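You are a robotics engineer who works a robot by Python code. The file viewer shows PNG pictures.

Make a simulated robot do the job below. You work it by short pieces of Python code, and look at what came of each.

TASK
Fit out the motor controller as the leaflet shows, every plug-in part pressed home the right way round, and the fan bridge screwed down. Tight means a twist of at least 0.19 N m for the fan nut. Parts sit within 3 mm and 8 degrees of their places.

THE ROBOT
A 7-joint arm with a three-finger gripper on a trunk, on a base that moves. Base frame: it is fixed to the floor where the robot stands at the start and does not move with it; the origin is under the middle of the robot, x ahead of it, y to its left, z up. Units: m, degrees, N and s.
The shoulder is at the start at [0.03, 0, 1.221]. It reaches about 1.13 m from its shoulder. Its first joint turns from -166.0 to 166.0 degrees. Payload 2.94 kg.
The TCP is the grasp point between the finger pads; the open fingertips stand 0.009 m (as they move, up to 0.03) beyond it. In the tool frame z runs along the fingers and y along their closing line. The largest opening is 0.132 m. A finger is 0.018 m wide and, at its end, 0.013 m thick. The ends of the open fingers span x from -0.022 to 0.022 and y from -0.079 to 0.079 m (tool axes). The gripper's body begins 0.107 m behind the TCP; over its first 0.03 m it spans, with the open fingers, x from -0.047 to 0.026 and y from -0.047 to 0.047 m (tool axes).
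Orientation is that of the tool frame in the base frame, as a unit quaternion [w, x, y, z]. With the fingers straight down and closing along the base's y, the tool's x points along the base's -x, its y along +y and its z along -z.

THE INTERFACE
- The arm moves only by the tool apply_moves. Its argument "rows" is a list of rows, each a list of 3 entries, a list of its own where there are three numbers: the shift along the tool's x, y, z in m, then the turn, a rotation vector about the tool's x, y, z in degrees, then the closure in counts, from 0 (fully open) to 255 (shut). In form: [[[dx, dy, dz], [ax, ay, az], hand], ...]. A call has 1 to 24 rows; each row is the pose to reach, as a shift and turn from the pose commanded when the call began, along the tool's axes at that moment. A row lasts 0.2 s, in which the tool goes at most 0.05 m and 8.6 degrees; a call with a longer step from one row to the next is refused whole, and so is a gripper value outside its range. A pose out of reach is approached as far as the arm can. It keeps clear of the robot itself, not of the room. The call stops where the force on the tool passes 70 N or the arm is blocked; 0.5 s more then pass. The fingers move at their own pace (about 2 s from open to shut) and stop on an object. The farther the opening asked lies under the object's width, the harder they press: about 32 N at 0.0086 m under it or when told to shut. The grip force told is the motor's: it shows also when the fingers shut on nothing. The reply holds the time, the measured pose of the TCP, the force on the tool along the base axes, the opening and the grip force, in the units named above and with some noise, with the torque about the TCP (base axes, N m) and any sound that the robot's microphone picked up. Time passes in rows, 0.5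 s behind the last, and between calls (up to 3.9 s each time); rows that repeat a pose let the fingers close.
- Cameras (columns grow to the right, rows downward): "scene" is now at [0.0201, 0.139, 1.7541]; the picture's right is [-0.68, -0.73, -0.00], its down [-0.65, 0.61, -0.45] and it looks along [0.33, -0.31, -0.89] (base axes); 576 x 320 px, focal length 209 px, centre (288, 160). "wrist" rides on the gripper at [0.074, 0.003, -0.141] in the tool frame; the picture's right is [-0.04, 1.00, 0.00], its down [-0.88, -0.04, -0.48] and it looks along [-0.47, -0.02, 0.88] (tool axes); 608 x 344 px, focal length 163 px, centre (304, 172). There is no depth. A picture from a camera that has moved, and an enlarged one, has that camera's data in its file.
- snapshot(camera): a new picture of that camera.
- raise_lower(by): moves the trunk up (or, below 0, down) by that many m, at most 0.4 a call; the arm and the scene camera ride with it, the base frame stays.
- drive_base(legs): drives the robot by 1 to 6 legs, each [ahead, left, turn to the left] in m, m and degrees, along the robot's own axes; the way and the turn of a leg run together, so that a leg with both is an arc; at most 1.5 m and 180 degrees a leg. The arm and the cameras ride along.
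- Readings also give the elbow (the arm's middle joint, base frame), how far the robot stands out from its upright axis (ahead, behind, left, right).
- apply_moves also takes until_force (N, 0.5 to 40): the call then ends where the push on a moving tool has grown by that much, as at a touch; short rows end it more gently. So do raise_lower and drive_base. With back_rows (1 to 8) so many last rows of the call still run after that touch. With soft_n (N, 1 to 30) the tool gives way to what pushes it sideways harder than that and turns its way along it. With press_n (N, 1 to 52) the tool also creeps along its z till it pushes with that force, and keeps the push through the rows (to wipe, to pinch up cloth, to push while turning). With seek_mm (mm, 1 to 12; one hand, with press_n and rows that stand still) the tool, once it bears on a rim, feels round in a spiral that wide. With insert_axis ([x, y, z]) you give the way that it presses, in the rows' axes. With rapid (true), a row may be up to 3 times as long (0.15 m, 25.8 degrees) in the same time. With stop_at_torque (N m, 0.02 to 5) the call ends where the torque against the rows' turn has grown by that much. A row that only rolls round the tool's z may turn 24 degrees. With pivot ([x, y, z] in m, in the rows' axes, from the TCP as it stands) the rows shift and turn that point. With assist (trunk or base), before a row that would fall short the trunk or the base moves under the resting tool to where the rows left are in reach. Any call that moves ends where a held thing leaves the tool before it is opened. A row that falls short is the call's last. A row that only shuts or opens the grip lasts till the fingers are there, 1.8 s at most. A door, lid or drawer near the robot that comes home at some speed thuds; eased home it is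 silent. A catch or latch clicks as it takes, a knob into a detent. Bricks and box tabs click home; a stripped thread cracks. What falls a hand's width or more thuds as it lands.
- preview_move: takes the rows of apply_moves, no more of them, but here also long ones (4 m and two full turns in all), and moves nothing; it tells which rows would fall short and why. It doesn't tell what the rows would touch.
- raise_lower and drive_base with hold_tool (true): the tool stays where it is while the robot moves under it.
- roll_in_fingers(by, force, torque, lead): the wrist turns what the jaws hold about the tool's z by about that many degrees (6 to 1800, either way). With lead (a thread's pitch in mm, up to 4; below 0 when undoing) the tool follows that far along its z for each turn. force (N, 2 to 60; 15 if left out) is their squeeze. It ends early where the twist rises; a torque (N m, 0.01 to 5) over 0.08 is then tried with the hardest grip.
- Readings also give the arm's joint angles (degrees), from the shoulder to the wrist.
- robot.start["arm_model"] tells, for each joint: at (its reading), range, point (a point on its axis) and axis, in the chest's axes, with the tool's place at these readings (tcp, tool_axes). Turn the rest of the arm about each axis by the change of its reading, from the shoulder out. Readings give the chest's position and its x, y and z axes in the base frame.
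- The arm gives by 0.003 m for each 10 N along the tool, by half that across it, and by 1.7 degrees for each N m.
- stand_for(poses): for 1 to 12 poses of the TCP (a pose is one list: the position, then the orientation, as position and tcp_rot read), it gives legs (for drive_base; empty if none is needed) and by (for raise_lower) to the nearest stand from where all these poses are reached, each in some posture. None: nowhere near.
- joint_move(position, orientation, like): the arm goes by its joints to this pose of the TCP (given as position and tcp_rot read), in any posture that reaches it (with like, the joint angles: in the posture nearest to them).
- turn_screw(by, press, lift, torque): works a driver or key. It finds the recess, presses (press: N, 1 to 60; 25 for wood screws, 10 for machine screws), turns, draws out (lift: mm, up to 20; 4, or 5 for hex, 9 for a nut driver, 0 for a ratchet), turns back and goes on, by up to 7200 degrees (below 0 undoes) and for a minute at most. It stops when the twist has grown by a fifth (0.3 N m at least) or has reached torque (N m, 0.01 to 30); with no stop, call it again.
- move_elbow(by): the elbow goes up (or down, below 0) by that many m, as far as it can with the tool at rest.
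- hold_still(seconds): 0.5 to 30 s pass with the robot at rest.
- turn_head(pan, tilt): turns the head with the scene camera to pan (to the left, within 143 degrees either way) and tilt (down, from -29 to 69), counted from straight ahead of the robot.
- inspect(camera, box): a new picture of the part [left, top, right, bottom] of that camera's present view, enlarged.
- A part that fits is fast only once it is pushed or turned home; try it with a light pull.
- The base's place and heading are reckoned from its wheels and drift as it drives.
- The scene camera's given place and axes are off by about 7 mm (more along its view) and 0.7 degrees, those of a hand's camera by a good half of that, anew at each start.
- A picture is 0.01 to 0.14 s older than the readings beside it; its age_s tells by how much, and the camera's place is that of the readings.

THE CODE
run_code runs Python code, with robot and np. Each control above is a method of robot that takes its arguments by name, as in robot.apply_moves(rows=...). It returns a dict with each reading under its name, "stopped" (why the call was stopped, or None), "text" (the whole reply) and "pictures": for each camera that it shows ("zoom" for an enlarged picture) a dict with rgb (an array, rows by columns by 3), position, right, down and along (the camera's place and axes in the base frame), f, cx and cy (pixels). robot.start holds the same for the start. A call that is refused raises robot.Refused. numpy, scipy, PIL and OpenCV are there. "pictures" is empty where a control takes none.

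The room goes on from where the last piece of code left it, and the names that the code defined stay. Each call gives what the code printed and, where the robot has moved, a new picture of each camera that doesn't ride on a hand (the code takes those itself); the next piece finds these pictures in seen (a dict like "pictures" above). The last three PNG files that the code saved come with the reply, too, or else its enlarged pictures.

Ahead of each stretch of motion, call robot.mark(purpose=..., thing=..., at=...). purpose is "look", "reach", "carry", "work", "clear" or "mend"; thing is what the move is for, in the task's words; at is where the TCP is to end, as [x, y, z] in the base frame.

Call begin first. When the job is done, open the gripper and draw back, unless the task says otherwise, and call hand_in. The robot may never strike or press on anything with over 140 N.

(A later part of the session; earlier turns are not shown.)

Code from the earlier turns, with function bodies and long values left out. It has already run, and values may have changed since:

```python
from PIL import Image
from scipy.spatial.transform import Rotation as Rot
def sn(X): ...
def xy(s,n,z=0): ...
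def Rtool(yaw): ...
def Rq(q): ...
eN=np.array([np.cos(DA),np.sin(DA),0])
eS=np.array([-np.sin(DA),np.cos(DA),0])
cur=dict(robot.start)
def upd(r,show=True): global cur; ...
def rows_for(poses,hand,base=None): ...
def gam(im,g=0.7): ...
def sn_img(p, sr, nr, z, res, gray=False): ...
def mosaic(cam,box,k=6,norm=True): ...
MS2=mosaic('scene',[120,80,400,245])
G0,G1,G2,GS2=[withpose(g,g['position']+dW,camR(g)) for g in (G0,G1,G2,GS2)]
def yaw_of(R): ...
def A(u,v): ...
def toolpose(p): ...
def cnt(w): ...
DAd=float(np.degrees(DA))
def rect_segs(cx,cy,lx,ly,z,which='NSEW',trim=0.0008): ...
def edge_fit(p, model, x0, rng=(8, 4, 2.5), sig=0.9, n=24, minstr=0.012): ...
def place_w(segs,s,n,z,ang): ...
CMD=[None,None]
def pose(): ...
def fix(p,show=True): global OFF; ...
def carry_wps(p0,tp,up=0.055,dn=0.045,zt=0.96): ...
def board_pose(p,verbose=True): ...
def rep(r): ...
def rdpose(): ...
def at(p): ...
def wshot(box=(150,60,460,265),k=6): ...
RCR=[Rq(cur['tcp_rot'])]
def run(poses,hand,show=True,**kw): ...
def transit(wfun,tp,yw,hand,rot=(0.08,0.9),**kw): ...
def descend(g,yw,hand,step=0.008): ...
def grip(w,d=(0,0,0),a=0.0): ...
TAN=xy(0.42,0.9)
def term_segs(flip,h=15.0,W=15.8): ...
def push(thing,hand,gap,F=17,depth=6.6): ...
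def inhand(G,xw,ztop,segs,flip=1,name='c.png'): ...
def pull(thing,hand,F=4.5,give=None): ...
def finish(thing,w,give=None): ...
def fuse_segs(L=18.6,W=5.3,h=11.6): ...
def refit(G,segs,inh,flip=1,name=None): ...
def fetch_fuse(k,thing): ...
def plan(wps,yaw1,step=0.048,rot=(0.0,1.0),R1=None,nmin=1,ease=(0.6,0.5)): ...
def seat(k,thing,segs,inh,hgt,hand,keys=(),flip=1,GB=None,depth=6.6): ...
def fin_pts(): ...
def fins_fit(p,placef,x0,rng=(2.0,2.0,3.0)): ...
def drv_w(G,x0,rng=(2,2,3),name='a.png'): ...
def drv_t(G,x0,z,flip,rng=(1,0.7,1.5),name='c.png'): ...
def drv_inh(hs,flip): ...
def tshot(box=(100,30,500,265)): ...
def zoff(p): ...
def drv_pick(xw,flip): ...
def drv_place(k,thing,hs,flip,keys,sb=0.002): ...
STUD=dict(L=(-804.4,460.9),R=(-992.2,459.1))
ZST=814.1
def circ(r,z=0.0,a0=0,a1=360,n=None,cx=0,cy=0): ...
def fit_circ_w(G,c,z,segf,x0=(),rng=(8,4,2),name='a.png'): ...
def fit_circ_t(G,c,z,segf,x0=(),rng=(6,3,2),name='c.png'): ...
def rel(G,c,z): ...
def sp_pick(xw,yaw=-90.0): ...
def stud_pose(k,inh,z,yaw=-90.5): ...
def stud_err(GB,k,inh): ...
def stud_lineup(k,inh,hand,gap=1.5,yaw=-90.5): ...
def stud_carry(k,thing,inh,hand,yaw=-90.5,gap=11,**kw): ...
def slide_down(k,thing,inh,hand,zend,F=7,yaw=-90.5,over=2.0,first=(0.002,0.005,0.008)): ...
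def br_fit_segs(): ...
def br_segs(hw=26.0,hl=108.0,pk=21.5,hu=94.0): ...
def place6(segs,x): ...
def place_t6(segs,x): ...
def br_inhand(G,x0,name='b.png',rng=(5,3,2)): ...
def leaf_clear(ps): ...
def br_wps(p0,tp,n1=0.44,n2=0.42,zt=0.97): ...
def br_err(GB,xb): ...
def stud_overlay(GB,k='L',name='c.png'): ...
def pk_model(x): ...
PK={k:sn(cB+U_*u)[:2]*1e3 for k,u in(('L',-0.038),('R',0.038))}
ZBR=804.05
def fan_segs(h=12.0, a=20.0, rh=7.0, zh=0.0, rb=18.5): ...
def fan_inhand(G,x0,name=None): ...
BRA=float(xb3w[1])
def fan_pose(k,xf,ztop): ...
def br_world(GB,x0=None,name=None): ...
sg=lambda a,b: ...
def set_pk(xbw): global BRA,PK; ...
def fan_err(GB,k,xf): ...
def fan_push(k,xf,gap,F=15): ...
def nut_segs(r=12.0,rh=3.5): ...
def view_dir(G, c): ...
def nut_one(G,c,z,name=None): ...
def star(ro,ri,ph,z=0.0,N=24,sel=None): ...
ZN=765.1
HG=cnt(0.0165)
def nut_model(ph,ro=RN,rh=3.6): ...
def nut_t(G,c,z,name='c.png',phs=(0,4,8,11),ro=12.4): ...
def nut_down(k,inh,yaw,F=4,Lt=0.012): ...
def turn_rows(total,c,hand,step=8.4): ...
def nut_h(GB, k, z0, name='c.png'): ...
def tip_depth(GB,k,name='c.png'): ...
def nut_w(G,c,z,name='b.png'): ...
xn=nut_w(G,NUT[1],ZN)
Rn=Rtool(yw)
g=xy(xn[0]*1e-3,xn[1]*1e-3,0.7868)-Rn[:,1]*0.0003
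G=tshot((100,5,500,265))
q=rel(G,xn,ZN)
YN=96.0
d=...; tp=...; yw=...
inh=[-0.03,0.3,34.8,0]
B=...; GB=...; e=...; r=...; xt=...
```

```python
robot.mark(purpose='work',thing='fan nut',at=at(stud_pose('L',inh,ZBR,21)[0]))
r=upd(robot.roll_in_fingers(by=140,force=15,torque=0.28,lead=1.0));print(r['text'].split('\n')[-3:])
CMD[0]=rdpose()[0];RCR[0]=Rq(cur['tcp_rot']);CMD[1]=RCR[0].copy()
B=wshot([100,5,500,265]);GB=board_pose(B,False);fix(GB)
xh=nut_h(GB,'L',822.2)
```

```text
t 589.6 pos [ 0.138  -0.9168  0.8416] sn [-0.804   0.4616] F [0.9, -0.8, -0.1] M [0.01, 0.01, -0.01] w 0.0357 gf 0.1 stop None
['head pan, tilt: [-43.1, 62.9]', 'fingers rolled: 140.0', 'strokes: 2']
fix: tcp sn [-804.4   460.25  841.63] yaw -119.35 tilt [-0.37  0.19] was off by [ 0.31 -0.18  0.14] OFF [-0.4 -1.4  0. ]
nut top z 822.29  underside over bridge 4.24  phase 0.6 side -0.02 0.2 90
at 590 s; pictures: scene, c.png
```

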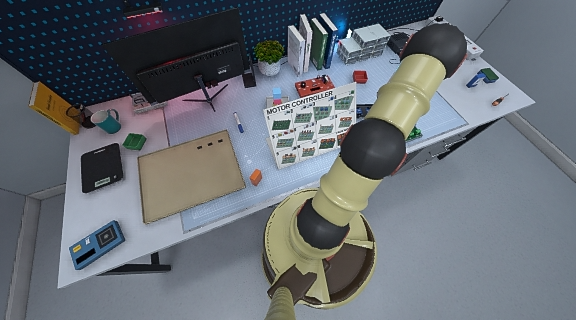

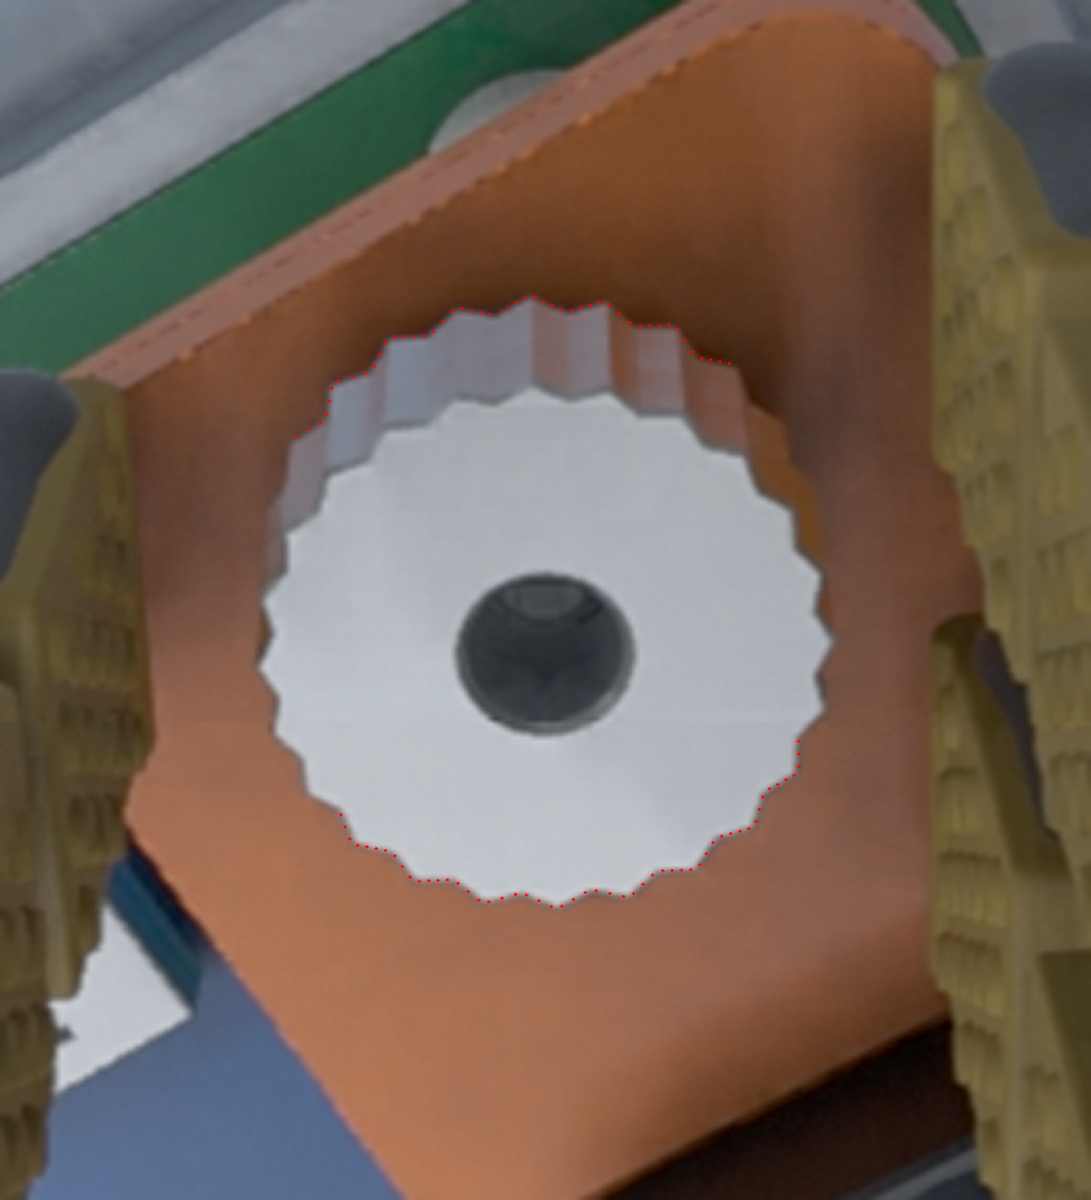

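```python
HO=cnt(0.032)
def back_stroke(k,deg,ztcp,hand=HO):
    # fingers open: recentre on the stud and follow the nut down while the wrist winds back
    p0,R0=pose();y0=yaw_of(R0)-DAd;y0=(y0+230)%360-230
    tgt=xy(STUD[k][0]*1e-3,STUD[k][1]*1e-3,ztcp*1e-3)
    ps=[(tgt,Rtool(DAd+y0+7))];n=int(np.ceil((deg-7)/23.5))
    ps+=[(tgt,Rtool(DAd+y0+7+(deg-7)*(i+1)/n)) for i in range(n)]
    rows=rows_for(ps,hand,pose())
    # rows after the first only roll round the tool's z
    r=upd(robot.apply_moves(rows=rows),False);rep(r)
    RCR[0]=RCR[0]@Rot.from_rotvec(np.radians(rows[-1][1])).as_matrix();CMD[0],CMD[1]=tgt,ps[-1][1];return r
def fwd_stroke(deg,tq=0.12):
    n=int(np.ceil(deg/21.2));rows=[[[0,0,0],[0,0,0],float(HG)]]+[[[0,0,0],[0,0,float(deg*(i+1)/n)],float(HG)] for i in range(n)]
    rows+=[[[0,0,0],[0,0,float(deg)],float(HO)]]
    r=upd(robot.apply_moves(rows=rows,stop_at_torque=tq));rep(r)
    if not r['stopped']:
        Rz=Rot.from_rotvec([0,0,np.radians(deg)]).as_matrix();RCR[0]=RCR[0]@Rz;CMD[1]=CMD[1]@Rz
    return r
ztop=822.29
p0,R0=pose();y0=yaw_of(R0)-DAd;print(y0)
tgt=xy(STUD['L'][0]*1e-3,STUD['L'][1]*1e-3,(ztop+20.5)*1e-3)
ps=[(tgt,Rtool(DAd+y0+7))]+[(tgt,Rtool(DAd+y0+7+193*(i+1)/9)) for i in range(9)]
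print(np.round([sum(x[:2],[]) for x in rows_for(ps,HO,pose())],4))
```

```text
-119.35343829819148
[[   0.0003    0.0005   -0.0012    0.3301    0.2527   -6.9993]
 [   0.0003    0.0005   -0.0012    0.28      0.3127  -28.4436]
 [   0.0003    0.0005   -0.0012    0.2216    0.3672  -49.888 ]
 [   0.0003    0.0005   -0.0012    0.1545    0.4157  -71.3323]
 [   0.0003    0.0005   -0.0012    0.078     0.458   -92.7766]
 [   0.0003    0.0005   -0.0012   -0.0091    0.4931 -114.2209]
 [   0.0003    0.0005   -0.0012   -0.1084    0.5199 -135.6652]
 [   0.0003    0.0005   -0.0012   -0.2224    0.5369 -157.1095]
 [   0.0003    0.0005   -0.0012   -0.3547    0.5416 -178.5537]
 [   0.0003    0.0005   -0.0012    0.4087   -0.4241  159.9997]]
at 590 s; pictures: none, as the robot has not moved
```

```python
robot.mark(purpose='work',thing='fan nut',at=at(stud_pose('L',inh,ZBR,21)[0]))
for i in range(3):
    back_stroke('L',190,ztop+20.5)
    r=fwd_stroke(190)
    if r['stopped']: break
    ztop-=190/360
B=wshot([100,5,500,265]);GB=board_pose(B,False);fix(GB)
print('expected',ztop);xh=nut_h(GB,'L',ztop)
```

```text
t 595.2 pos [ 0.1386 -0.918   0.8443] sn [-0.8049  0.4626] F [-0.1, -0.5, -0.7] M [0.01, -0.01, 0.01] w 0.0319 gf 0.0 stop None
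t 601.2 pos [ 0.1389 -0.9151  0.8418] sn [-0.8021  0.4618] F [0.7, -0.1, -0.7] M [-0.01, -0.02, 0.01] w 0.0319 gf 0.0 stop None
t 606.7 pos [ 0.1387 -0.9163  0.842 ] sn [-0.8033  0.4621] F [0.4, -0.1, -0.4] M [-0.02, -0.01, 0.01] w 0.0317 gf 0.1 stop None
fix: tcp sn [-804.97  461.15  842.77] yaw -119.17 tilt [0.35 0.02] was off by [-0.62  0.3   1.04] OFF [-1.6 -0.9  0.8]
expected 820.7066666666665
nut top z 820.70  underside over bridge 2.65  phase 1.0 side -0.05 0.17 87
at 607 s; pictures: scene, c.png
```

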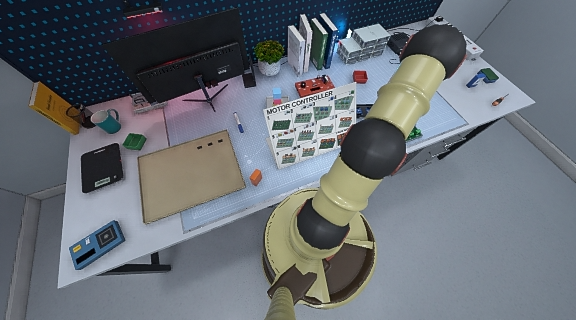

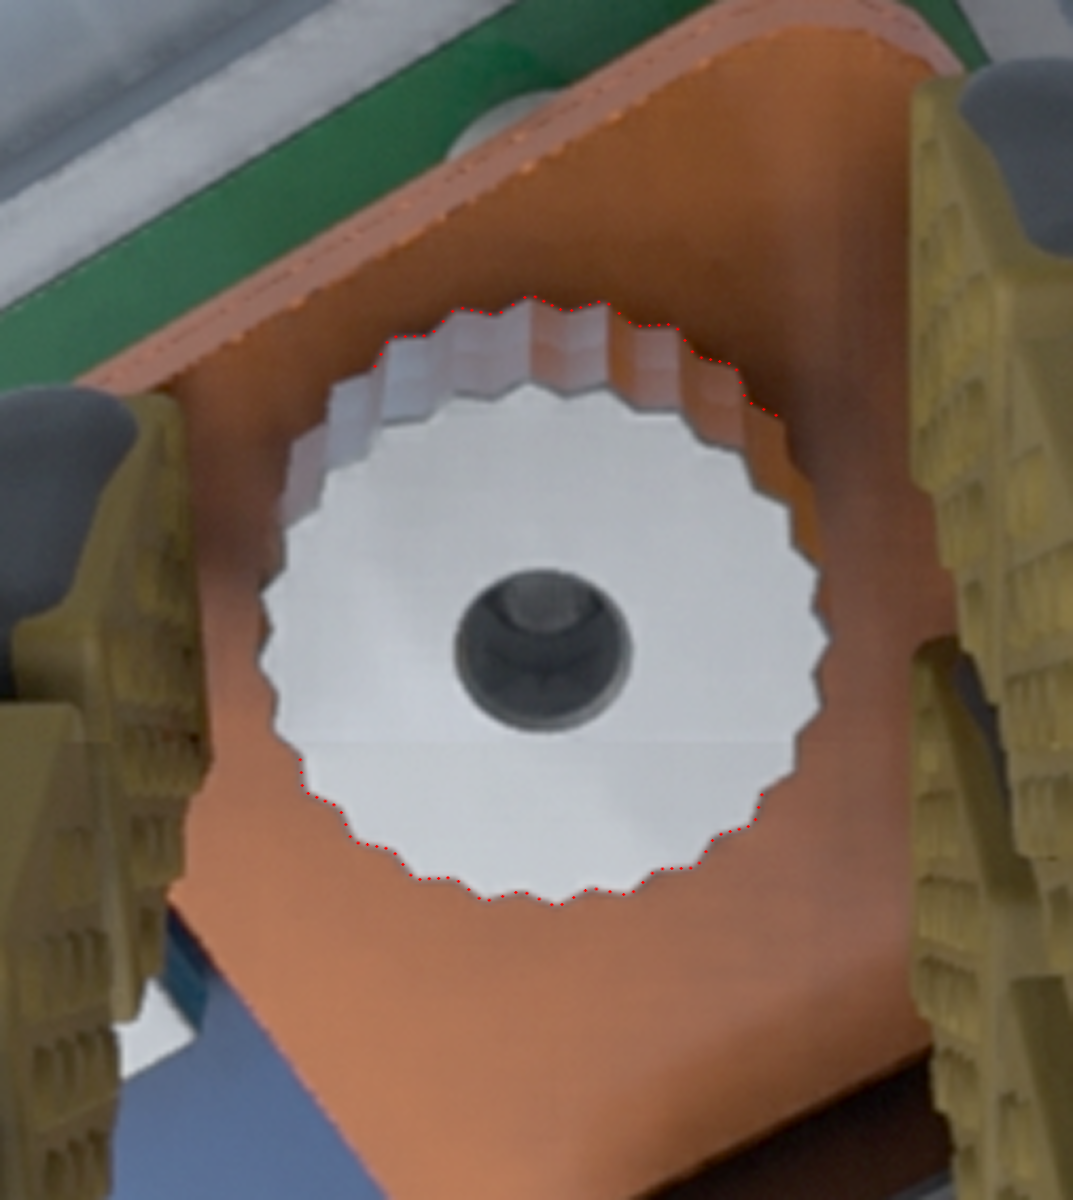

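```python
robot.mark(purpose='work',thing='fan nut',at=at(stud_pose('L',inh,ZBR,21)[0]))
for i in range(3):
    back_stroke('L',190,ztop+20.8)
    r=fwd_stroke(190)
    if r['stopped']: break
    ztop-=190/360
B=wshot([100,5,500,265]);GB=board_pose(B,False);fix(GB)
print('expected',ztop);xh=nut_h(GB,'L',ztop)
```

```text
t 612.3 pos [ 0.1385 -0.9147  0.8413] sn [-0.8019  0.4613] F [0.1, -0.1, -0.3] M [-0.02, -0.02, 0.01] w 0.032 gf 0.0 stop None
t 618.0 pos [ 0.1398 -0.9152  0.8395] sn [-0.8019  0.4627] F [0.0, -0.3, -0.4] M [0.01, 0.01, 0.0] w 0.032 gf 0.0 stop None
t 623.8 pos [ 0.139  -0.9154  0.8397] sn [-0.8024  0.462 ] F [0.1, -0.3, 0.0] M [0.0, 0.0, 0.02] w 0.032 gf 0.1 stop None
fix: tcp sn [-804.25  461.07  839.25] yaw -119.09 tilt [ 0.11 -0.23] was off by [ 0.1   0.22 -1.21] OFF [-1.9 -1.  -0.5]
expected 819.123333333333
nut top z 819.14  underside over bridge 1.09  phase 2.2 side -0.02 0.25 87
at 624 s; pictures: scene, c.png
```

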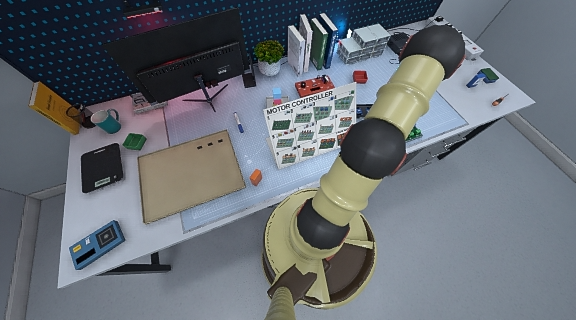

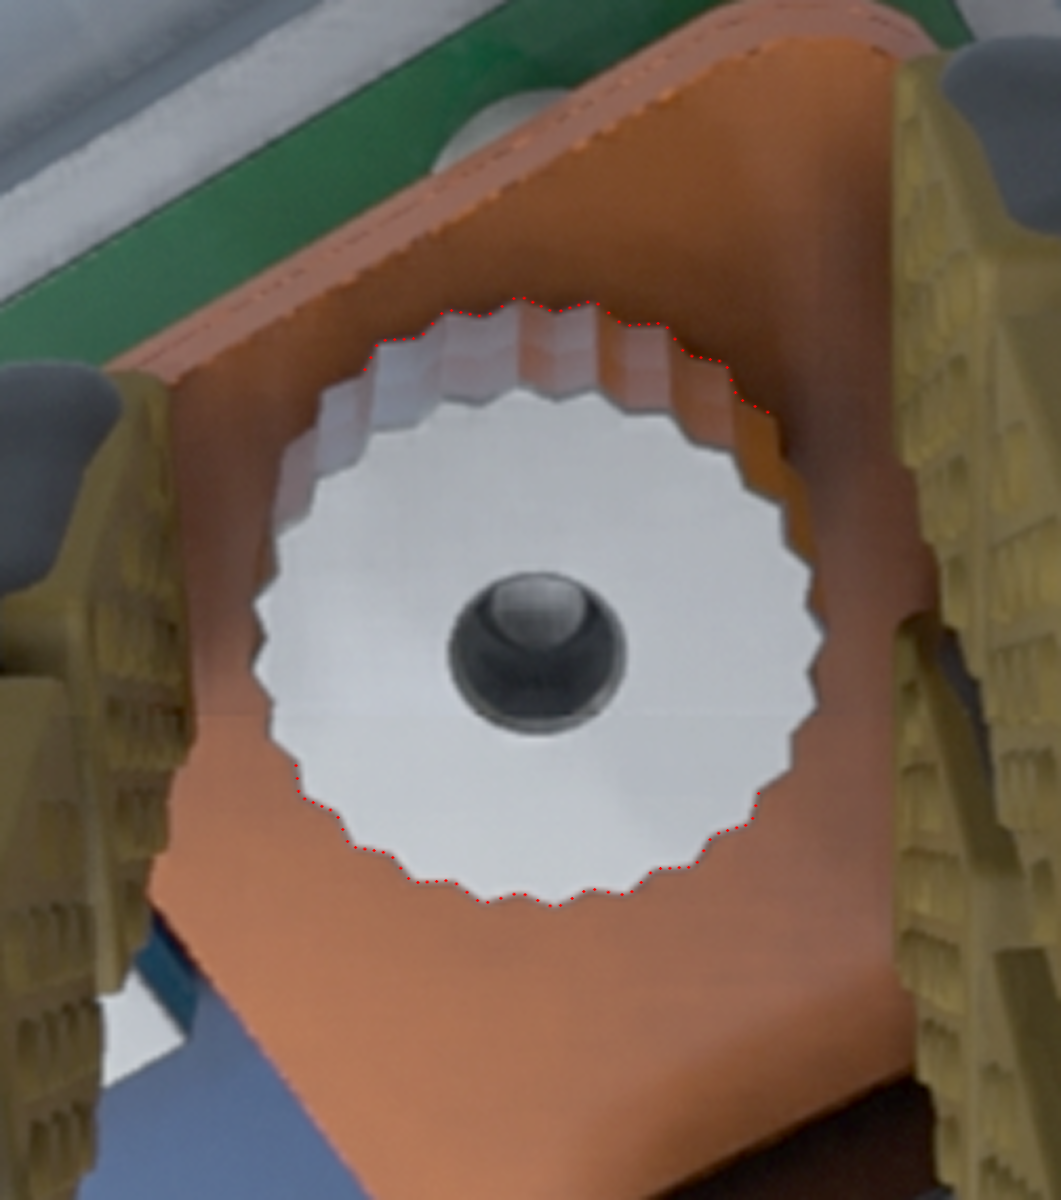

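```python
robot.mark(purpose='work',thing='fan nut',at=at(stud_pose('L',inh,ZBR,21)[0]))
back_stroke('L',212,ztop+21.0)
r=upd(robot.roll_in_fingers(by=212,force=15,torque=0.28,lead=1.0));print(r['text'].split('\n')[-3:])
CMD[0]=rdpose()[0];RCR[0]=Rq(cur['tcp_rot']);CMD[1]=RCR[0].copy()
B=wshot([100,5,500,265]);GB=board_pose(B,False);fix(GB)
xh=nut_h(GB,'L',818.5);tip_depth(GB,'L','b.png');Image.fromarray(gam(GB['rgb'],0.7)).resize((1400,910)).save('a.png')
```

```text
t 648.2 pos [ 0.1389 -0.9164  0.8403] sn [-0.8033  0.4623] F [1.3, -0.4, 0.7] M [-0.01, 0.0, 0.0] w 0.0355 gf 0.0 stop the twist at the wrist rose to the torque asked for
['fingers rolled: 113.0', 'strokes: 4', 'stopped: the twist at the wrist rose to the torque asked for']
fix: tcp sn [-804.94  461.01  840.37] yaw 18.98 tilt [-0.06  0.64] was off by [-0.92 -0.12  0.18] OFF [-1.6 -1.3  0.1]
nut top z 819.15  underside over bridge 1.10  phase 12.1 side 0.03 0.24 90
axis [-804.32  461.07] top over stud tip 4.60 0.24 126
at 648 s; pictures: scene, c.png, b.png, a.png
```

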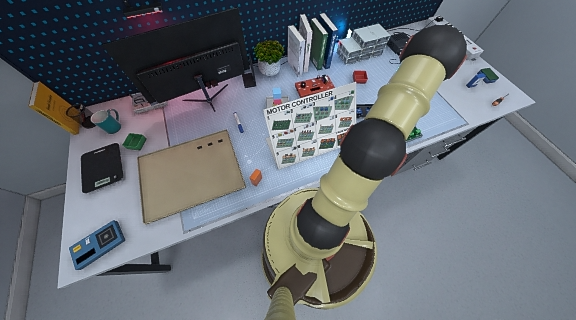

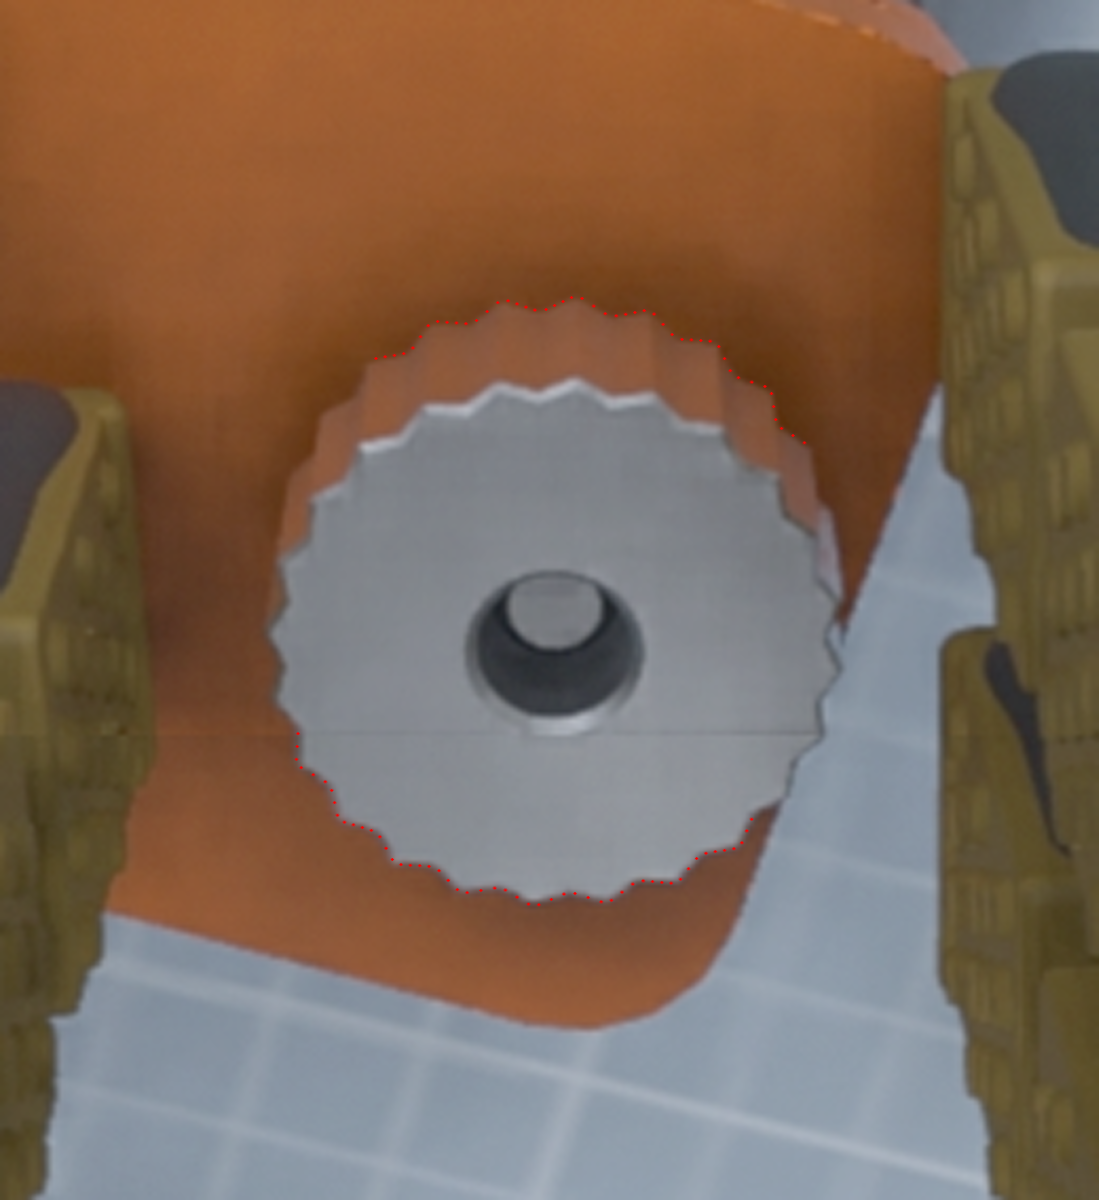

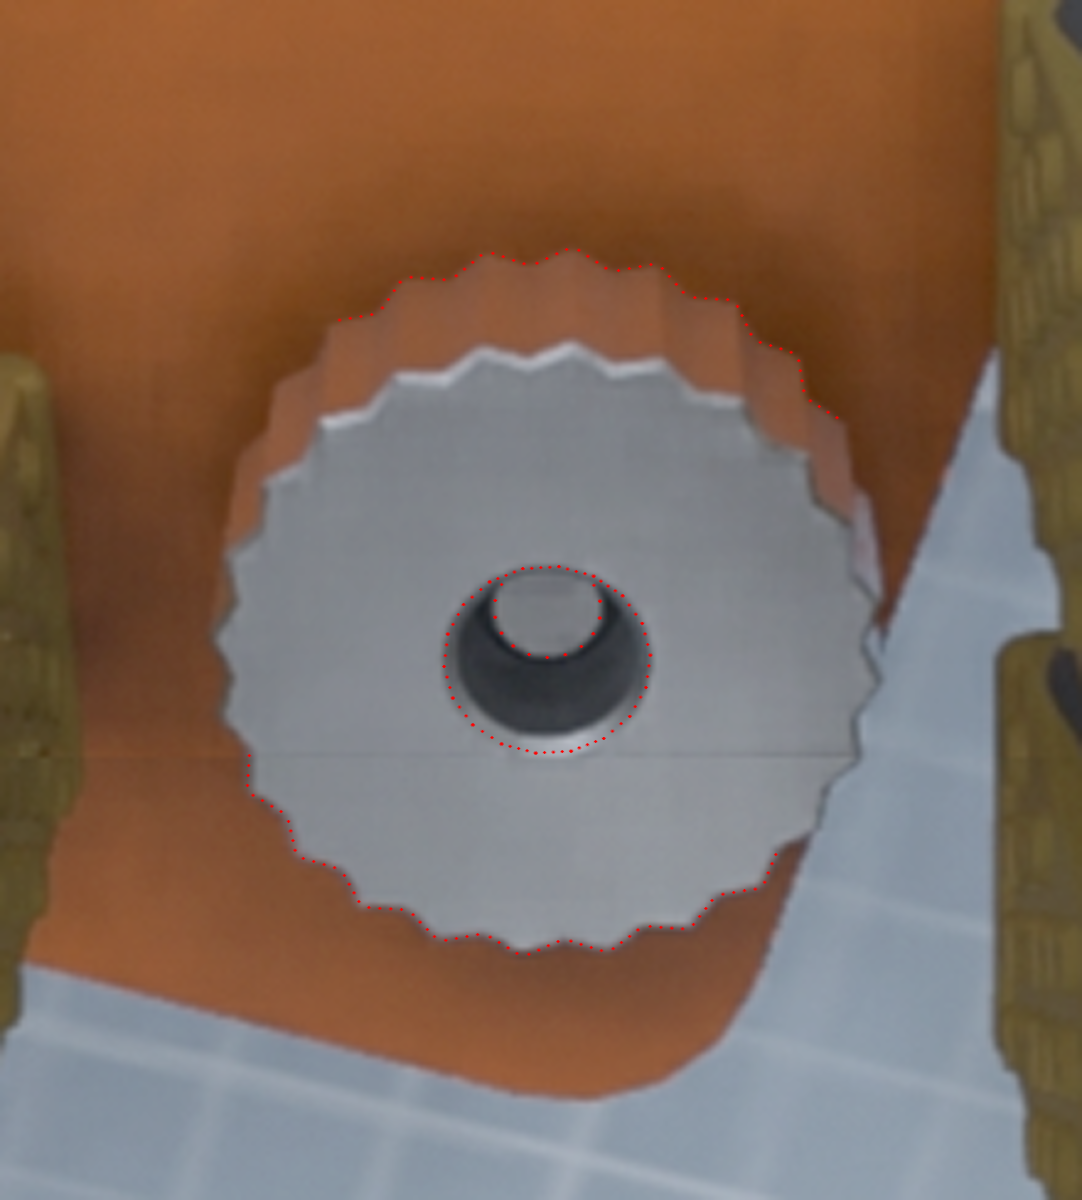

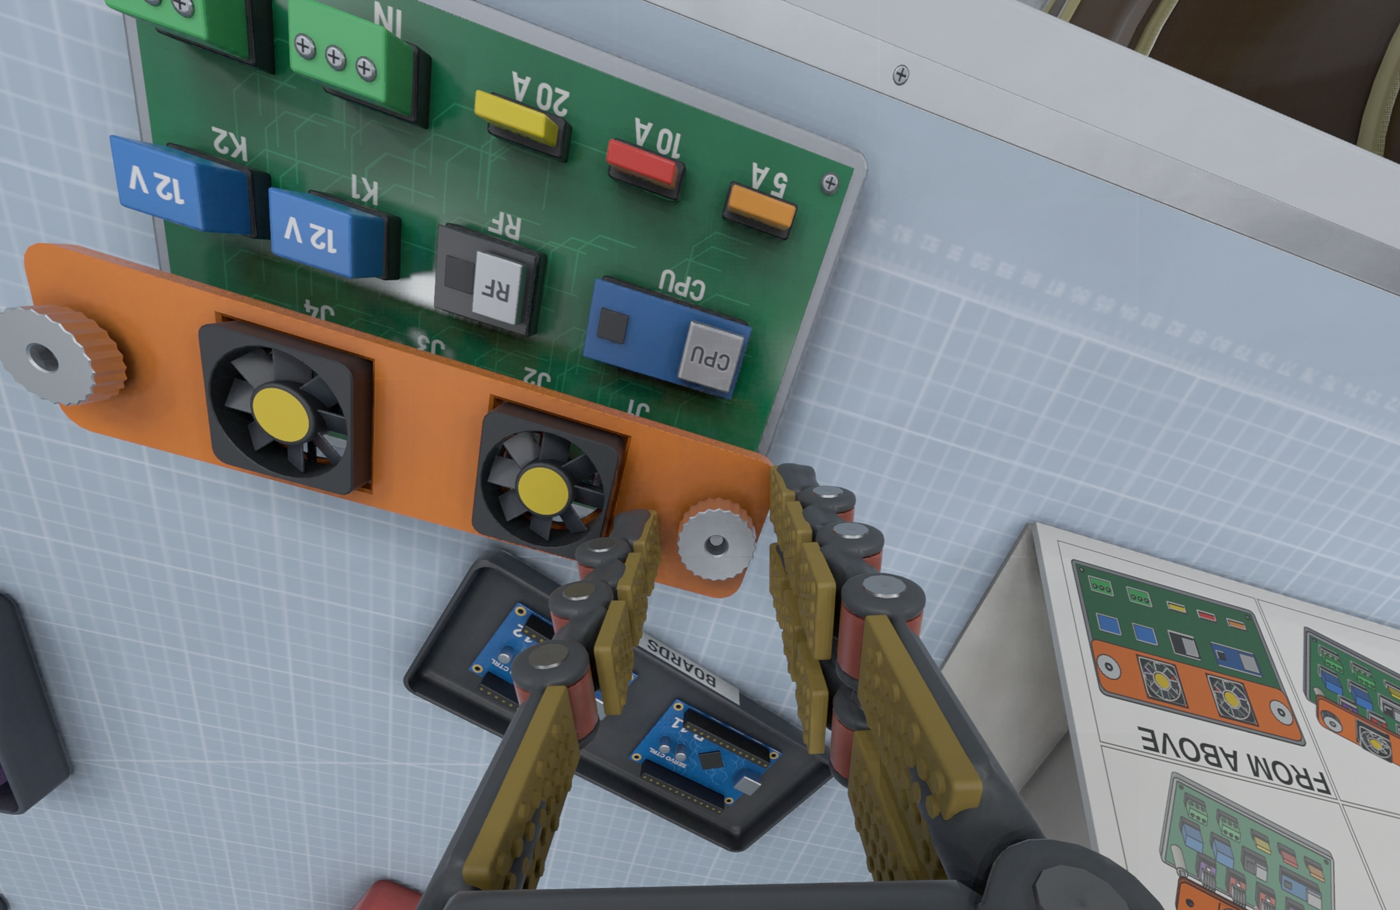

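```python
p0=pose()[0];tp=xy(-0.85,0.425,0.98)
robot.mark(purpose='clear',thing='fan nut',at=at(tp))
ps=plan([p0+[0,0,0.045],tp],DAd+19,step=0.025)
hs=[cnt(0.0355) if p[2]-p0[2]<0.04 else cnt(0.132) for p,_ in ps]
r=run(ps+[ps[-1]]*2,hs+[0.0]*2)
B=wshot([60,0,480,265]);GB=board_pose(B,False);GFIN=GB
im=sn_img(GB,(-1.04,-0.76),(0.33,0.52),0.79,0.0002);Image.fromarray(gam(im,0.8)).save('a.png')
Image.fromarray(gam(GB['rgb'],0.75)).resize((1400,883)).save('b.png')
print(sn(toolpose(GB)[0])*1e3)
```

```text
t 650.3 pos [ 0.0893 -0.946   0.9793] sn [-0.8489  0.4268] F [0.1, -1.0, 0.2] M [0.04, -0.01, 0.02] w 0.1316 gf 0.1 stop None
  >> mean force: [-0.01, 0.01, -0.05]
[-849.6224  424.7717  980.1171]
at 650 s; pictures: scene, a.png, b.png
```

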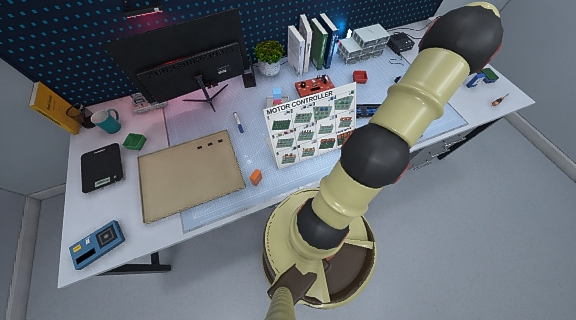

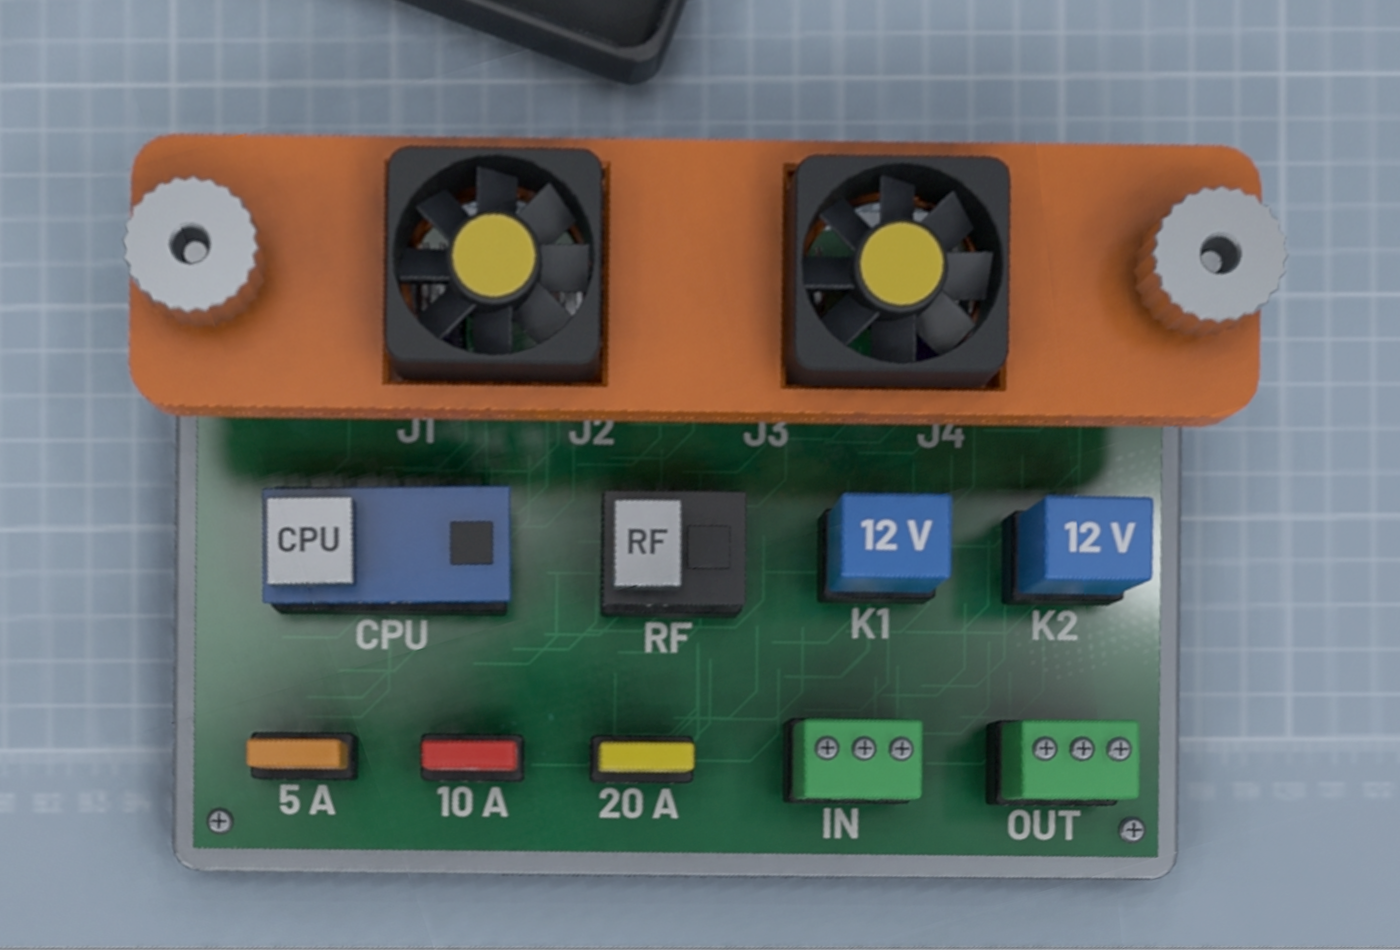

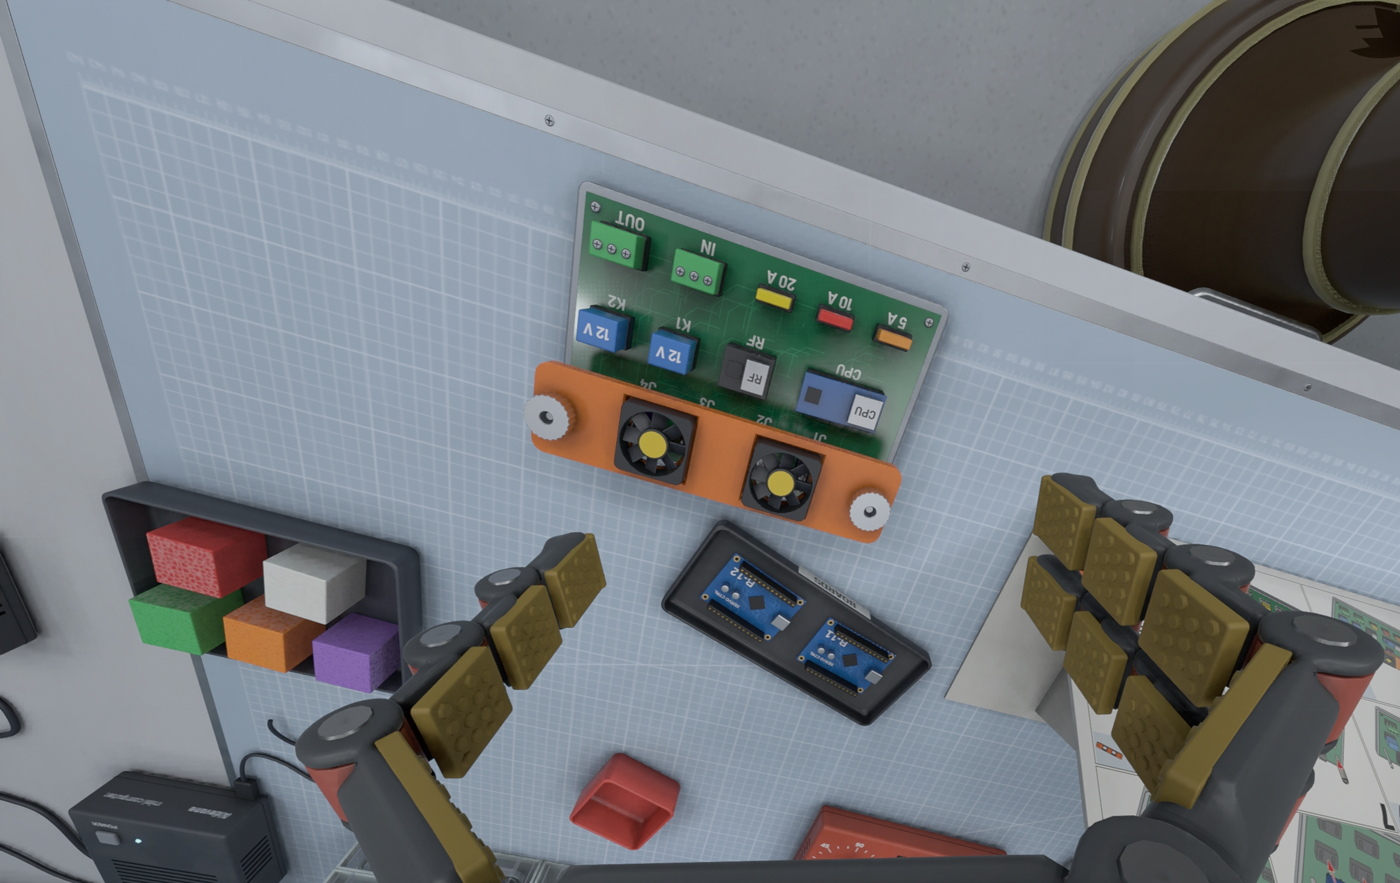

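```python
BRV=[sg((u0,v),(u1,v)) for v in(26.0,) for u0,u1 in((-98,-65),(-15,15),(65,98))]+[sg((u0,-26),(u1,-26)) for u0,u1 in((-98,-50),(-50,0),(0,50),(50,98))]
for k in 'LR':
    x,m,n=edge_fit(GFIN,lambda x:place_w(circ(7.68,-0.25)+rect_segs(0,0,0.04,0.04,0,'N',trim=0.005),x[0],x[1],ZBR+10.15,x[2]),[*PK[k],BRA],rng=(4,3,2));print('fan',k,np.round(x,2),'pocket',np.round(PK[k],2))
    nut_h(GFIN,k,818.6,None)
now=robot.snapshot(camera='scene')['pictures']['scene']
a=np.asarray(now['rgb']);print(GS2['rgb'].shape,GS2['cx'],GS2['cy'],GS2['f'],MS2['rgb'].shape,MS2['cx'],MS2['cy'])
A=mosaic('scene',[60,20,400,235],k=3)
im0=sn_img(GS2,(-0.75,0.62),(0.30,1.05),0.7473,0.001);im1=sn_img(A,(-0.75,0.62),(0.30,1.05),0.7473,0.001)
Image.fromarray(np.vstack([gam(im0,0.8),gam(im1,0.8)])).save('a.png')
```

```text
fan L [-859.57  460.62   -0.82] pocket [-861.12  460.31]
nut top z 819.15  underside over bridge 1.10  phase 12.6 side 0.10 0.26 87
fan R [-935.28  459.06   -0.69] pocket [-937.11  459.68]
nut top z 819.15  underside over bridge 1.10  phase 14.4 side 0.03 0.25 87
(990, 1680, 3) 1008.0 480.0 1251.5 (990, 1680, 3) 1008.0 480.0
at 650 s; pictures: a.png
```

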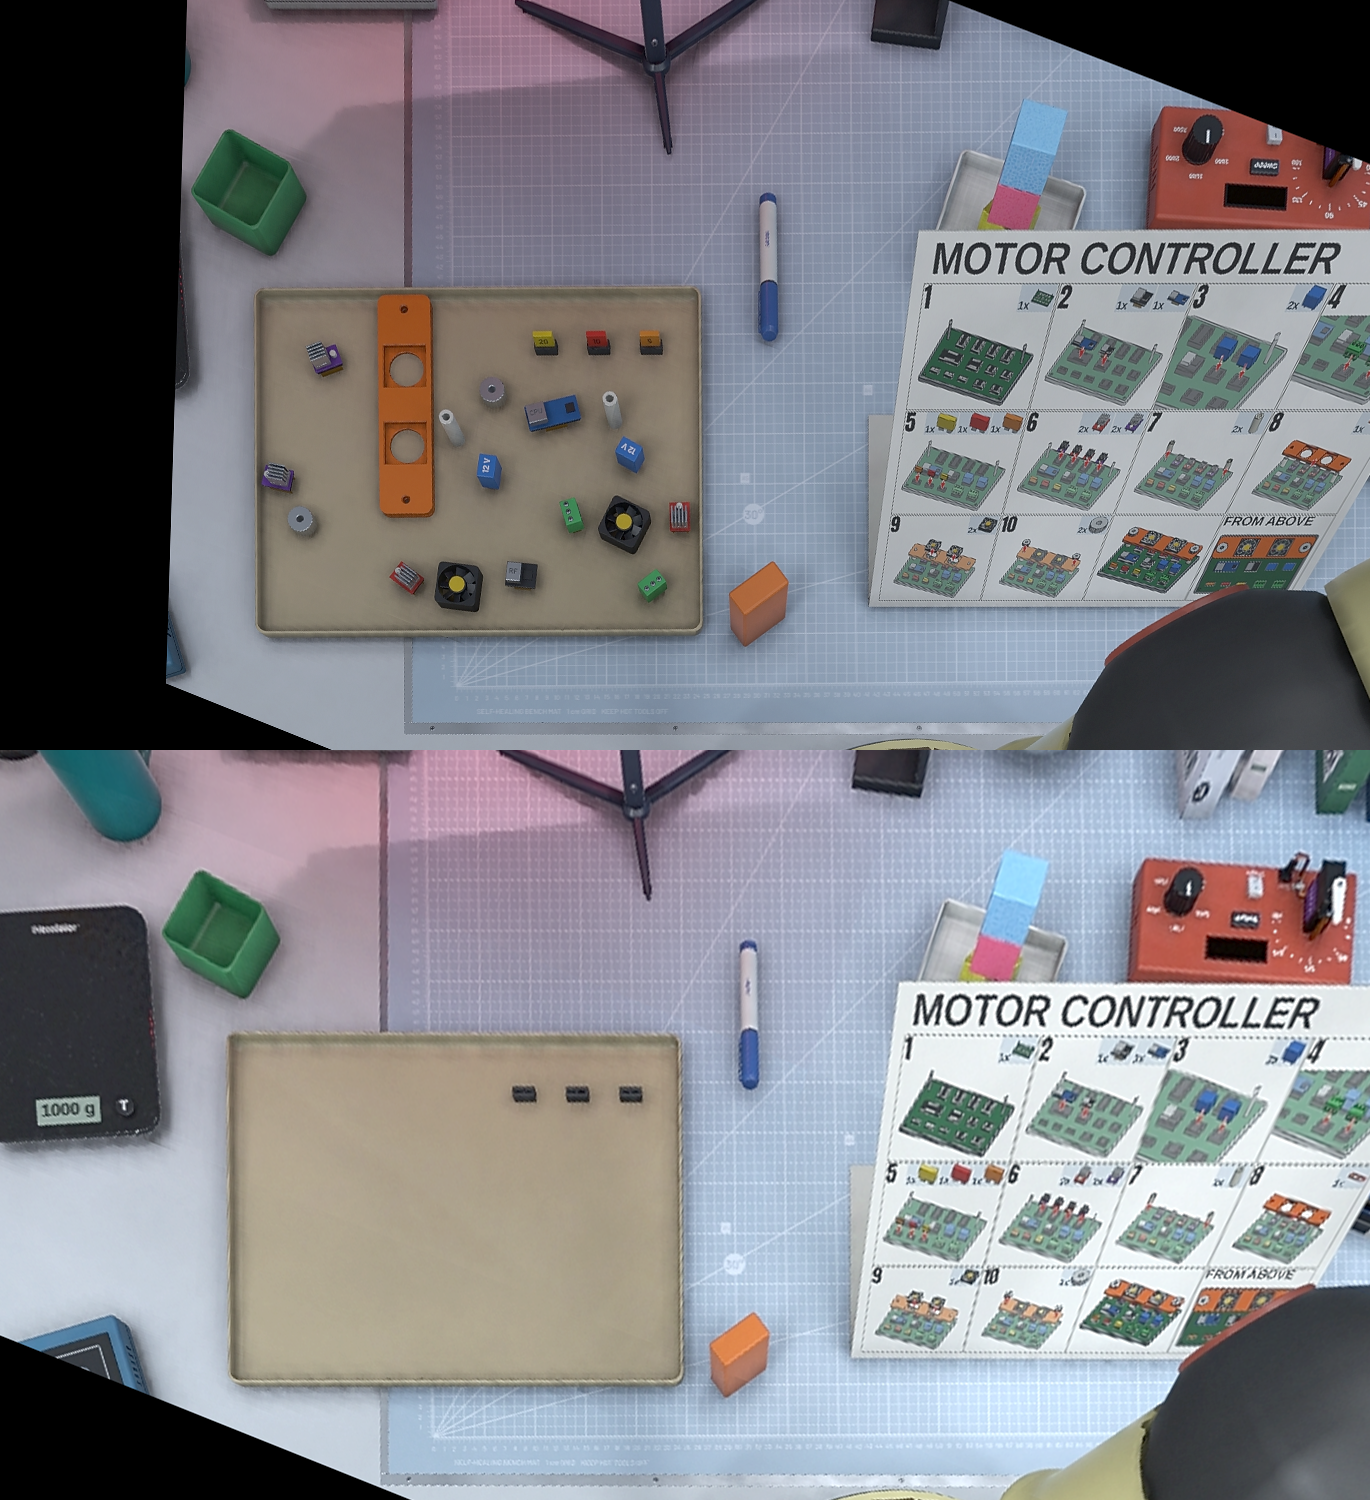

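Request:
hand_in()

```text
Handed in.
```

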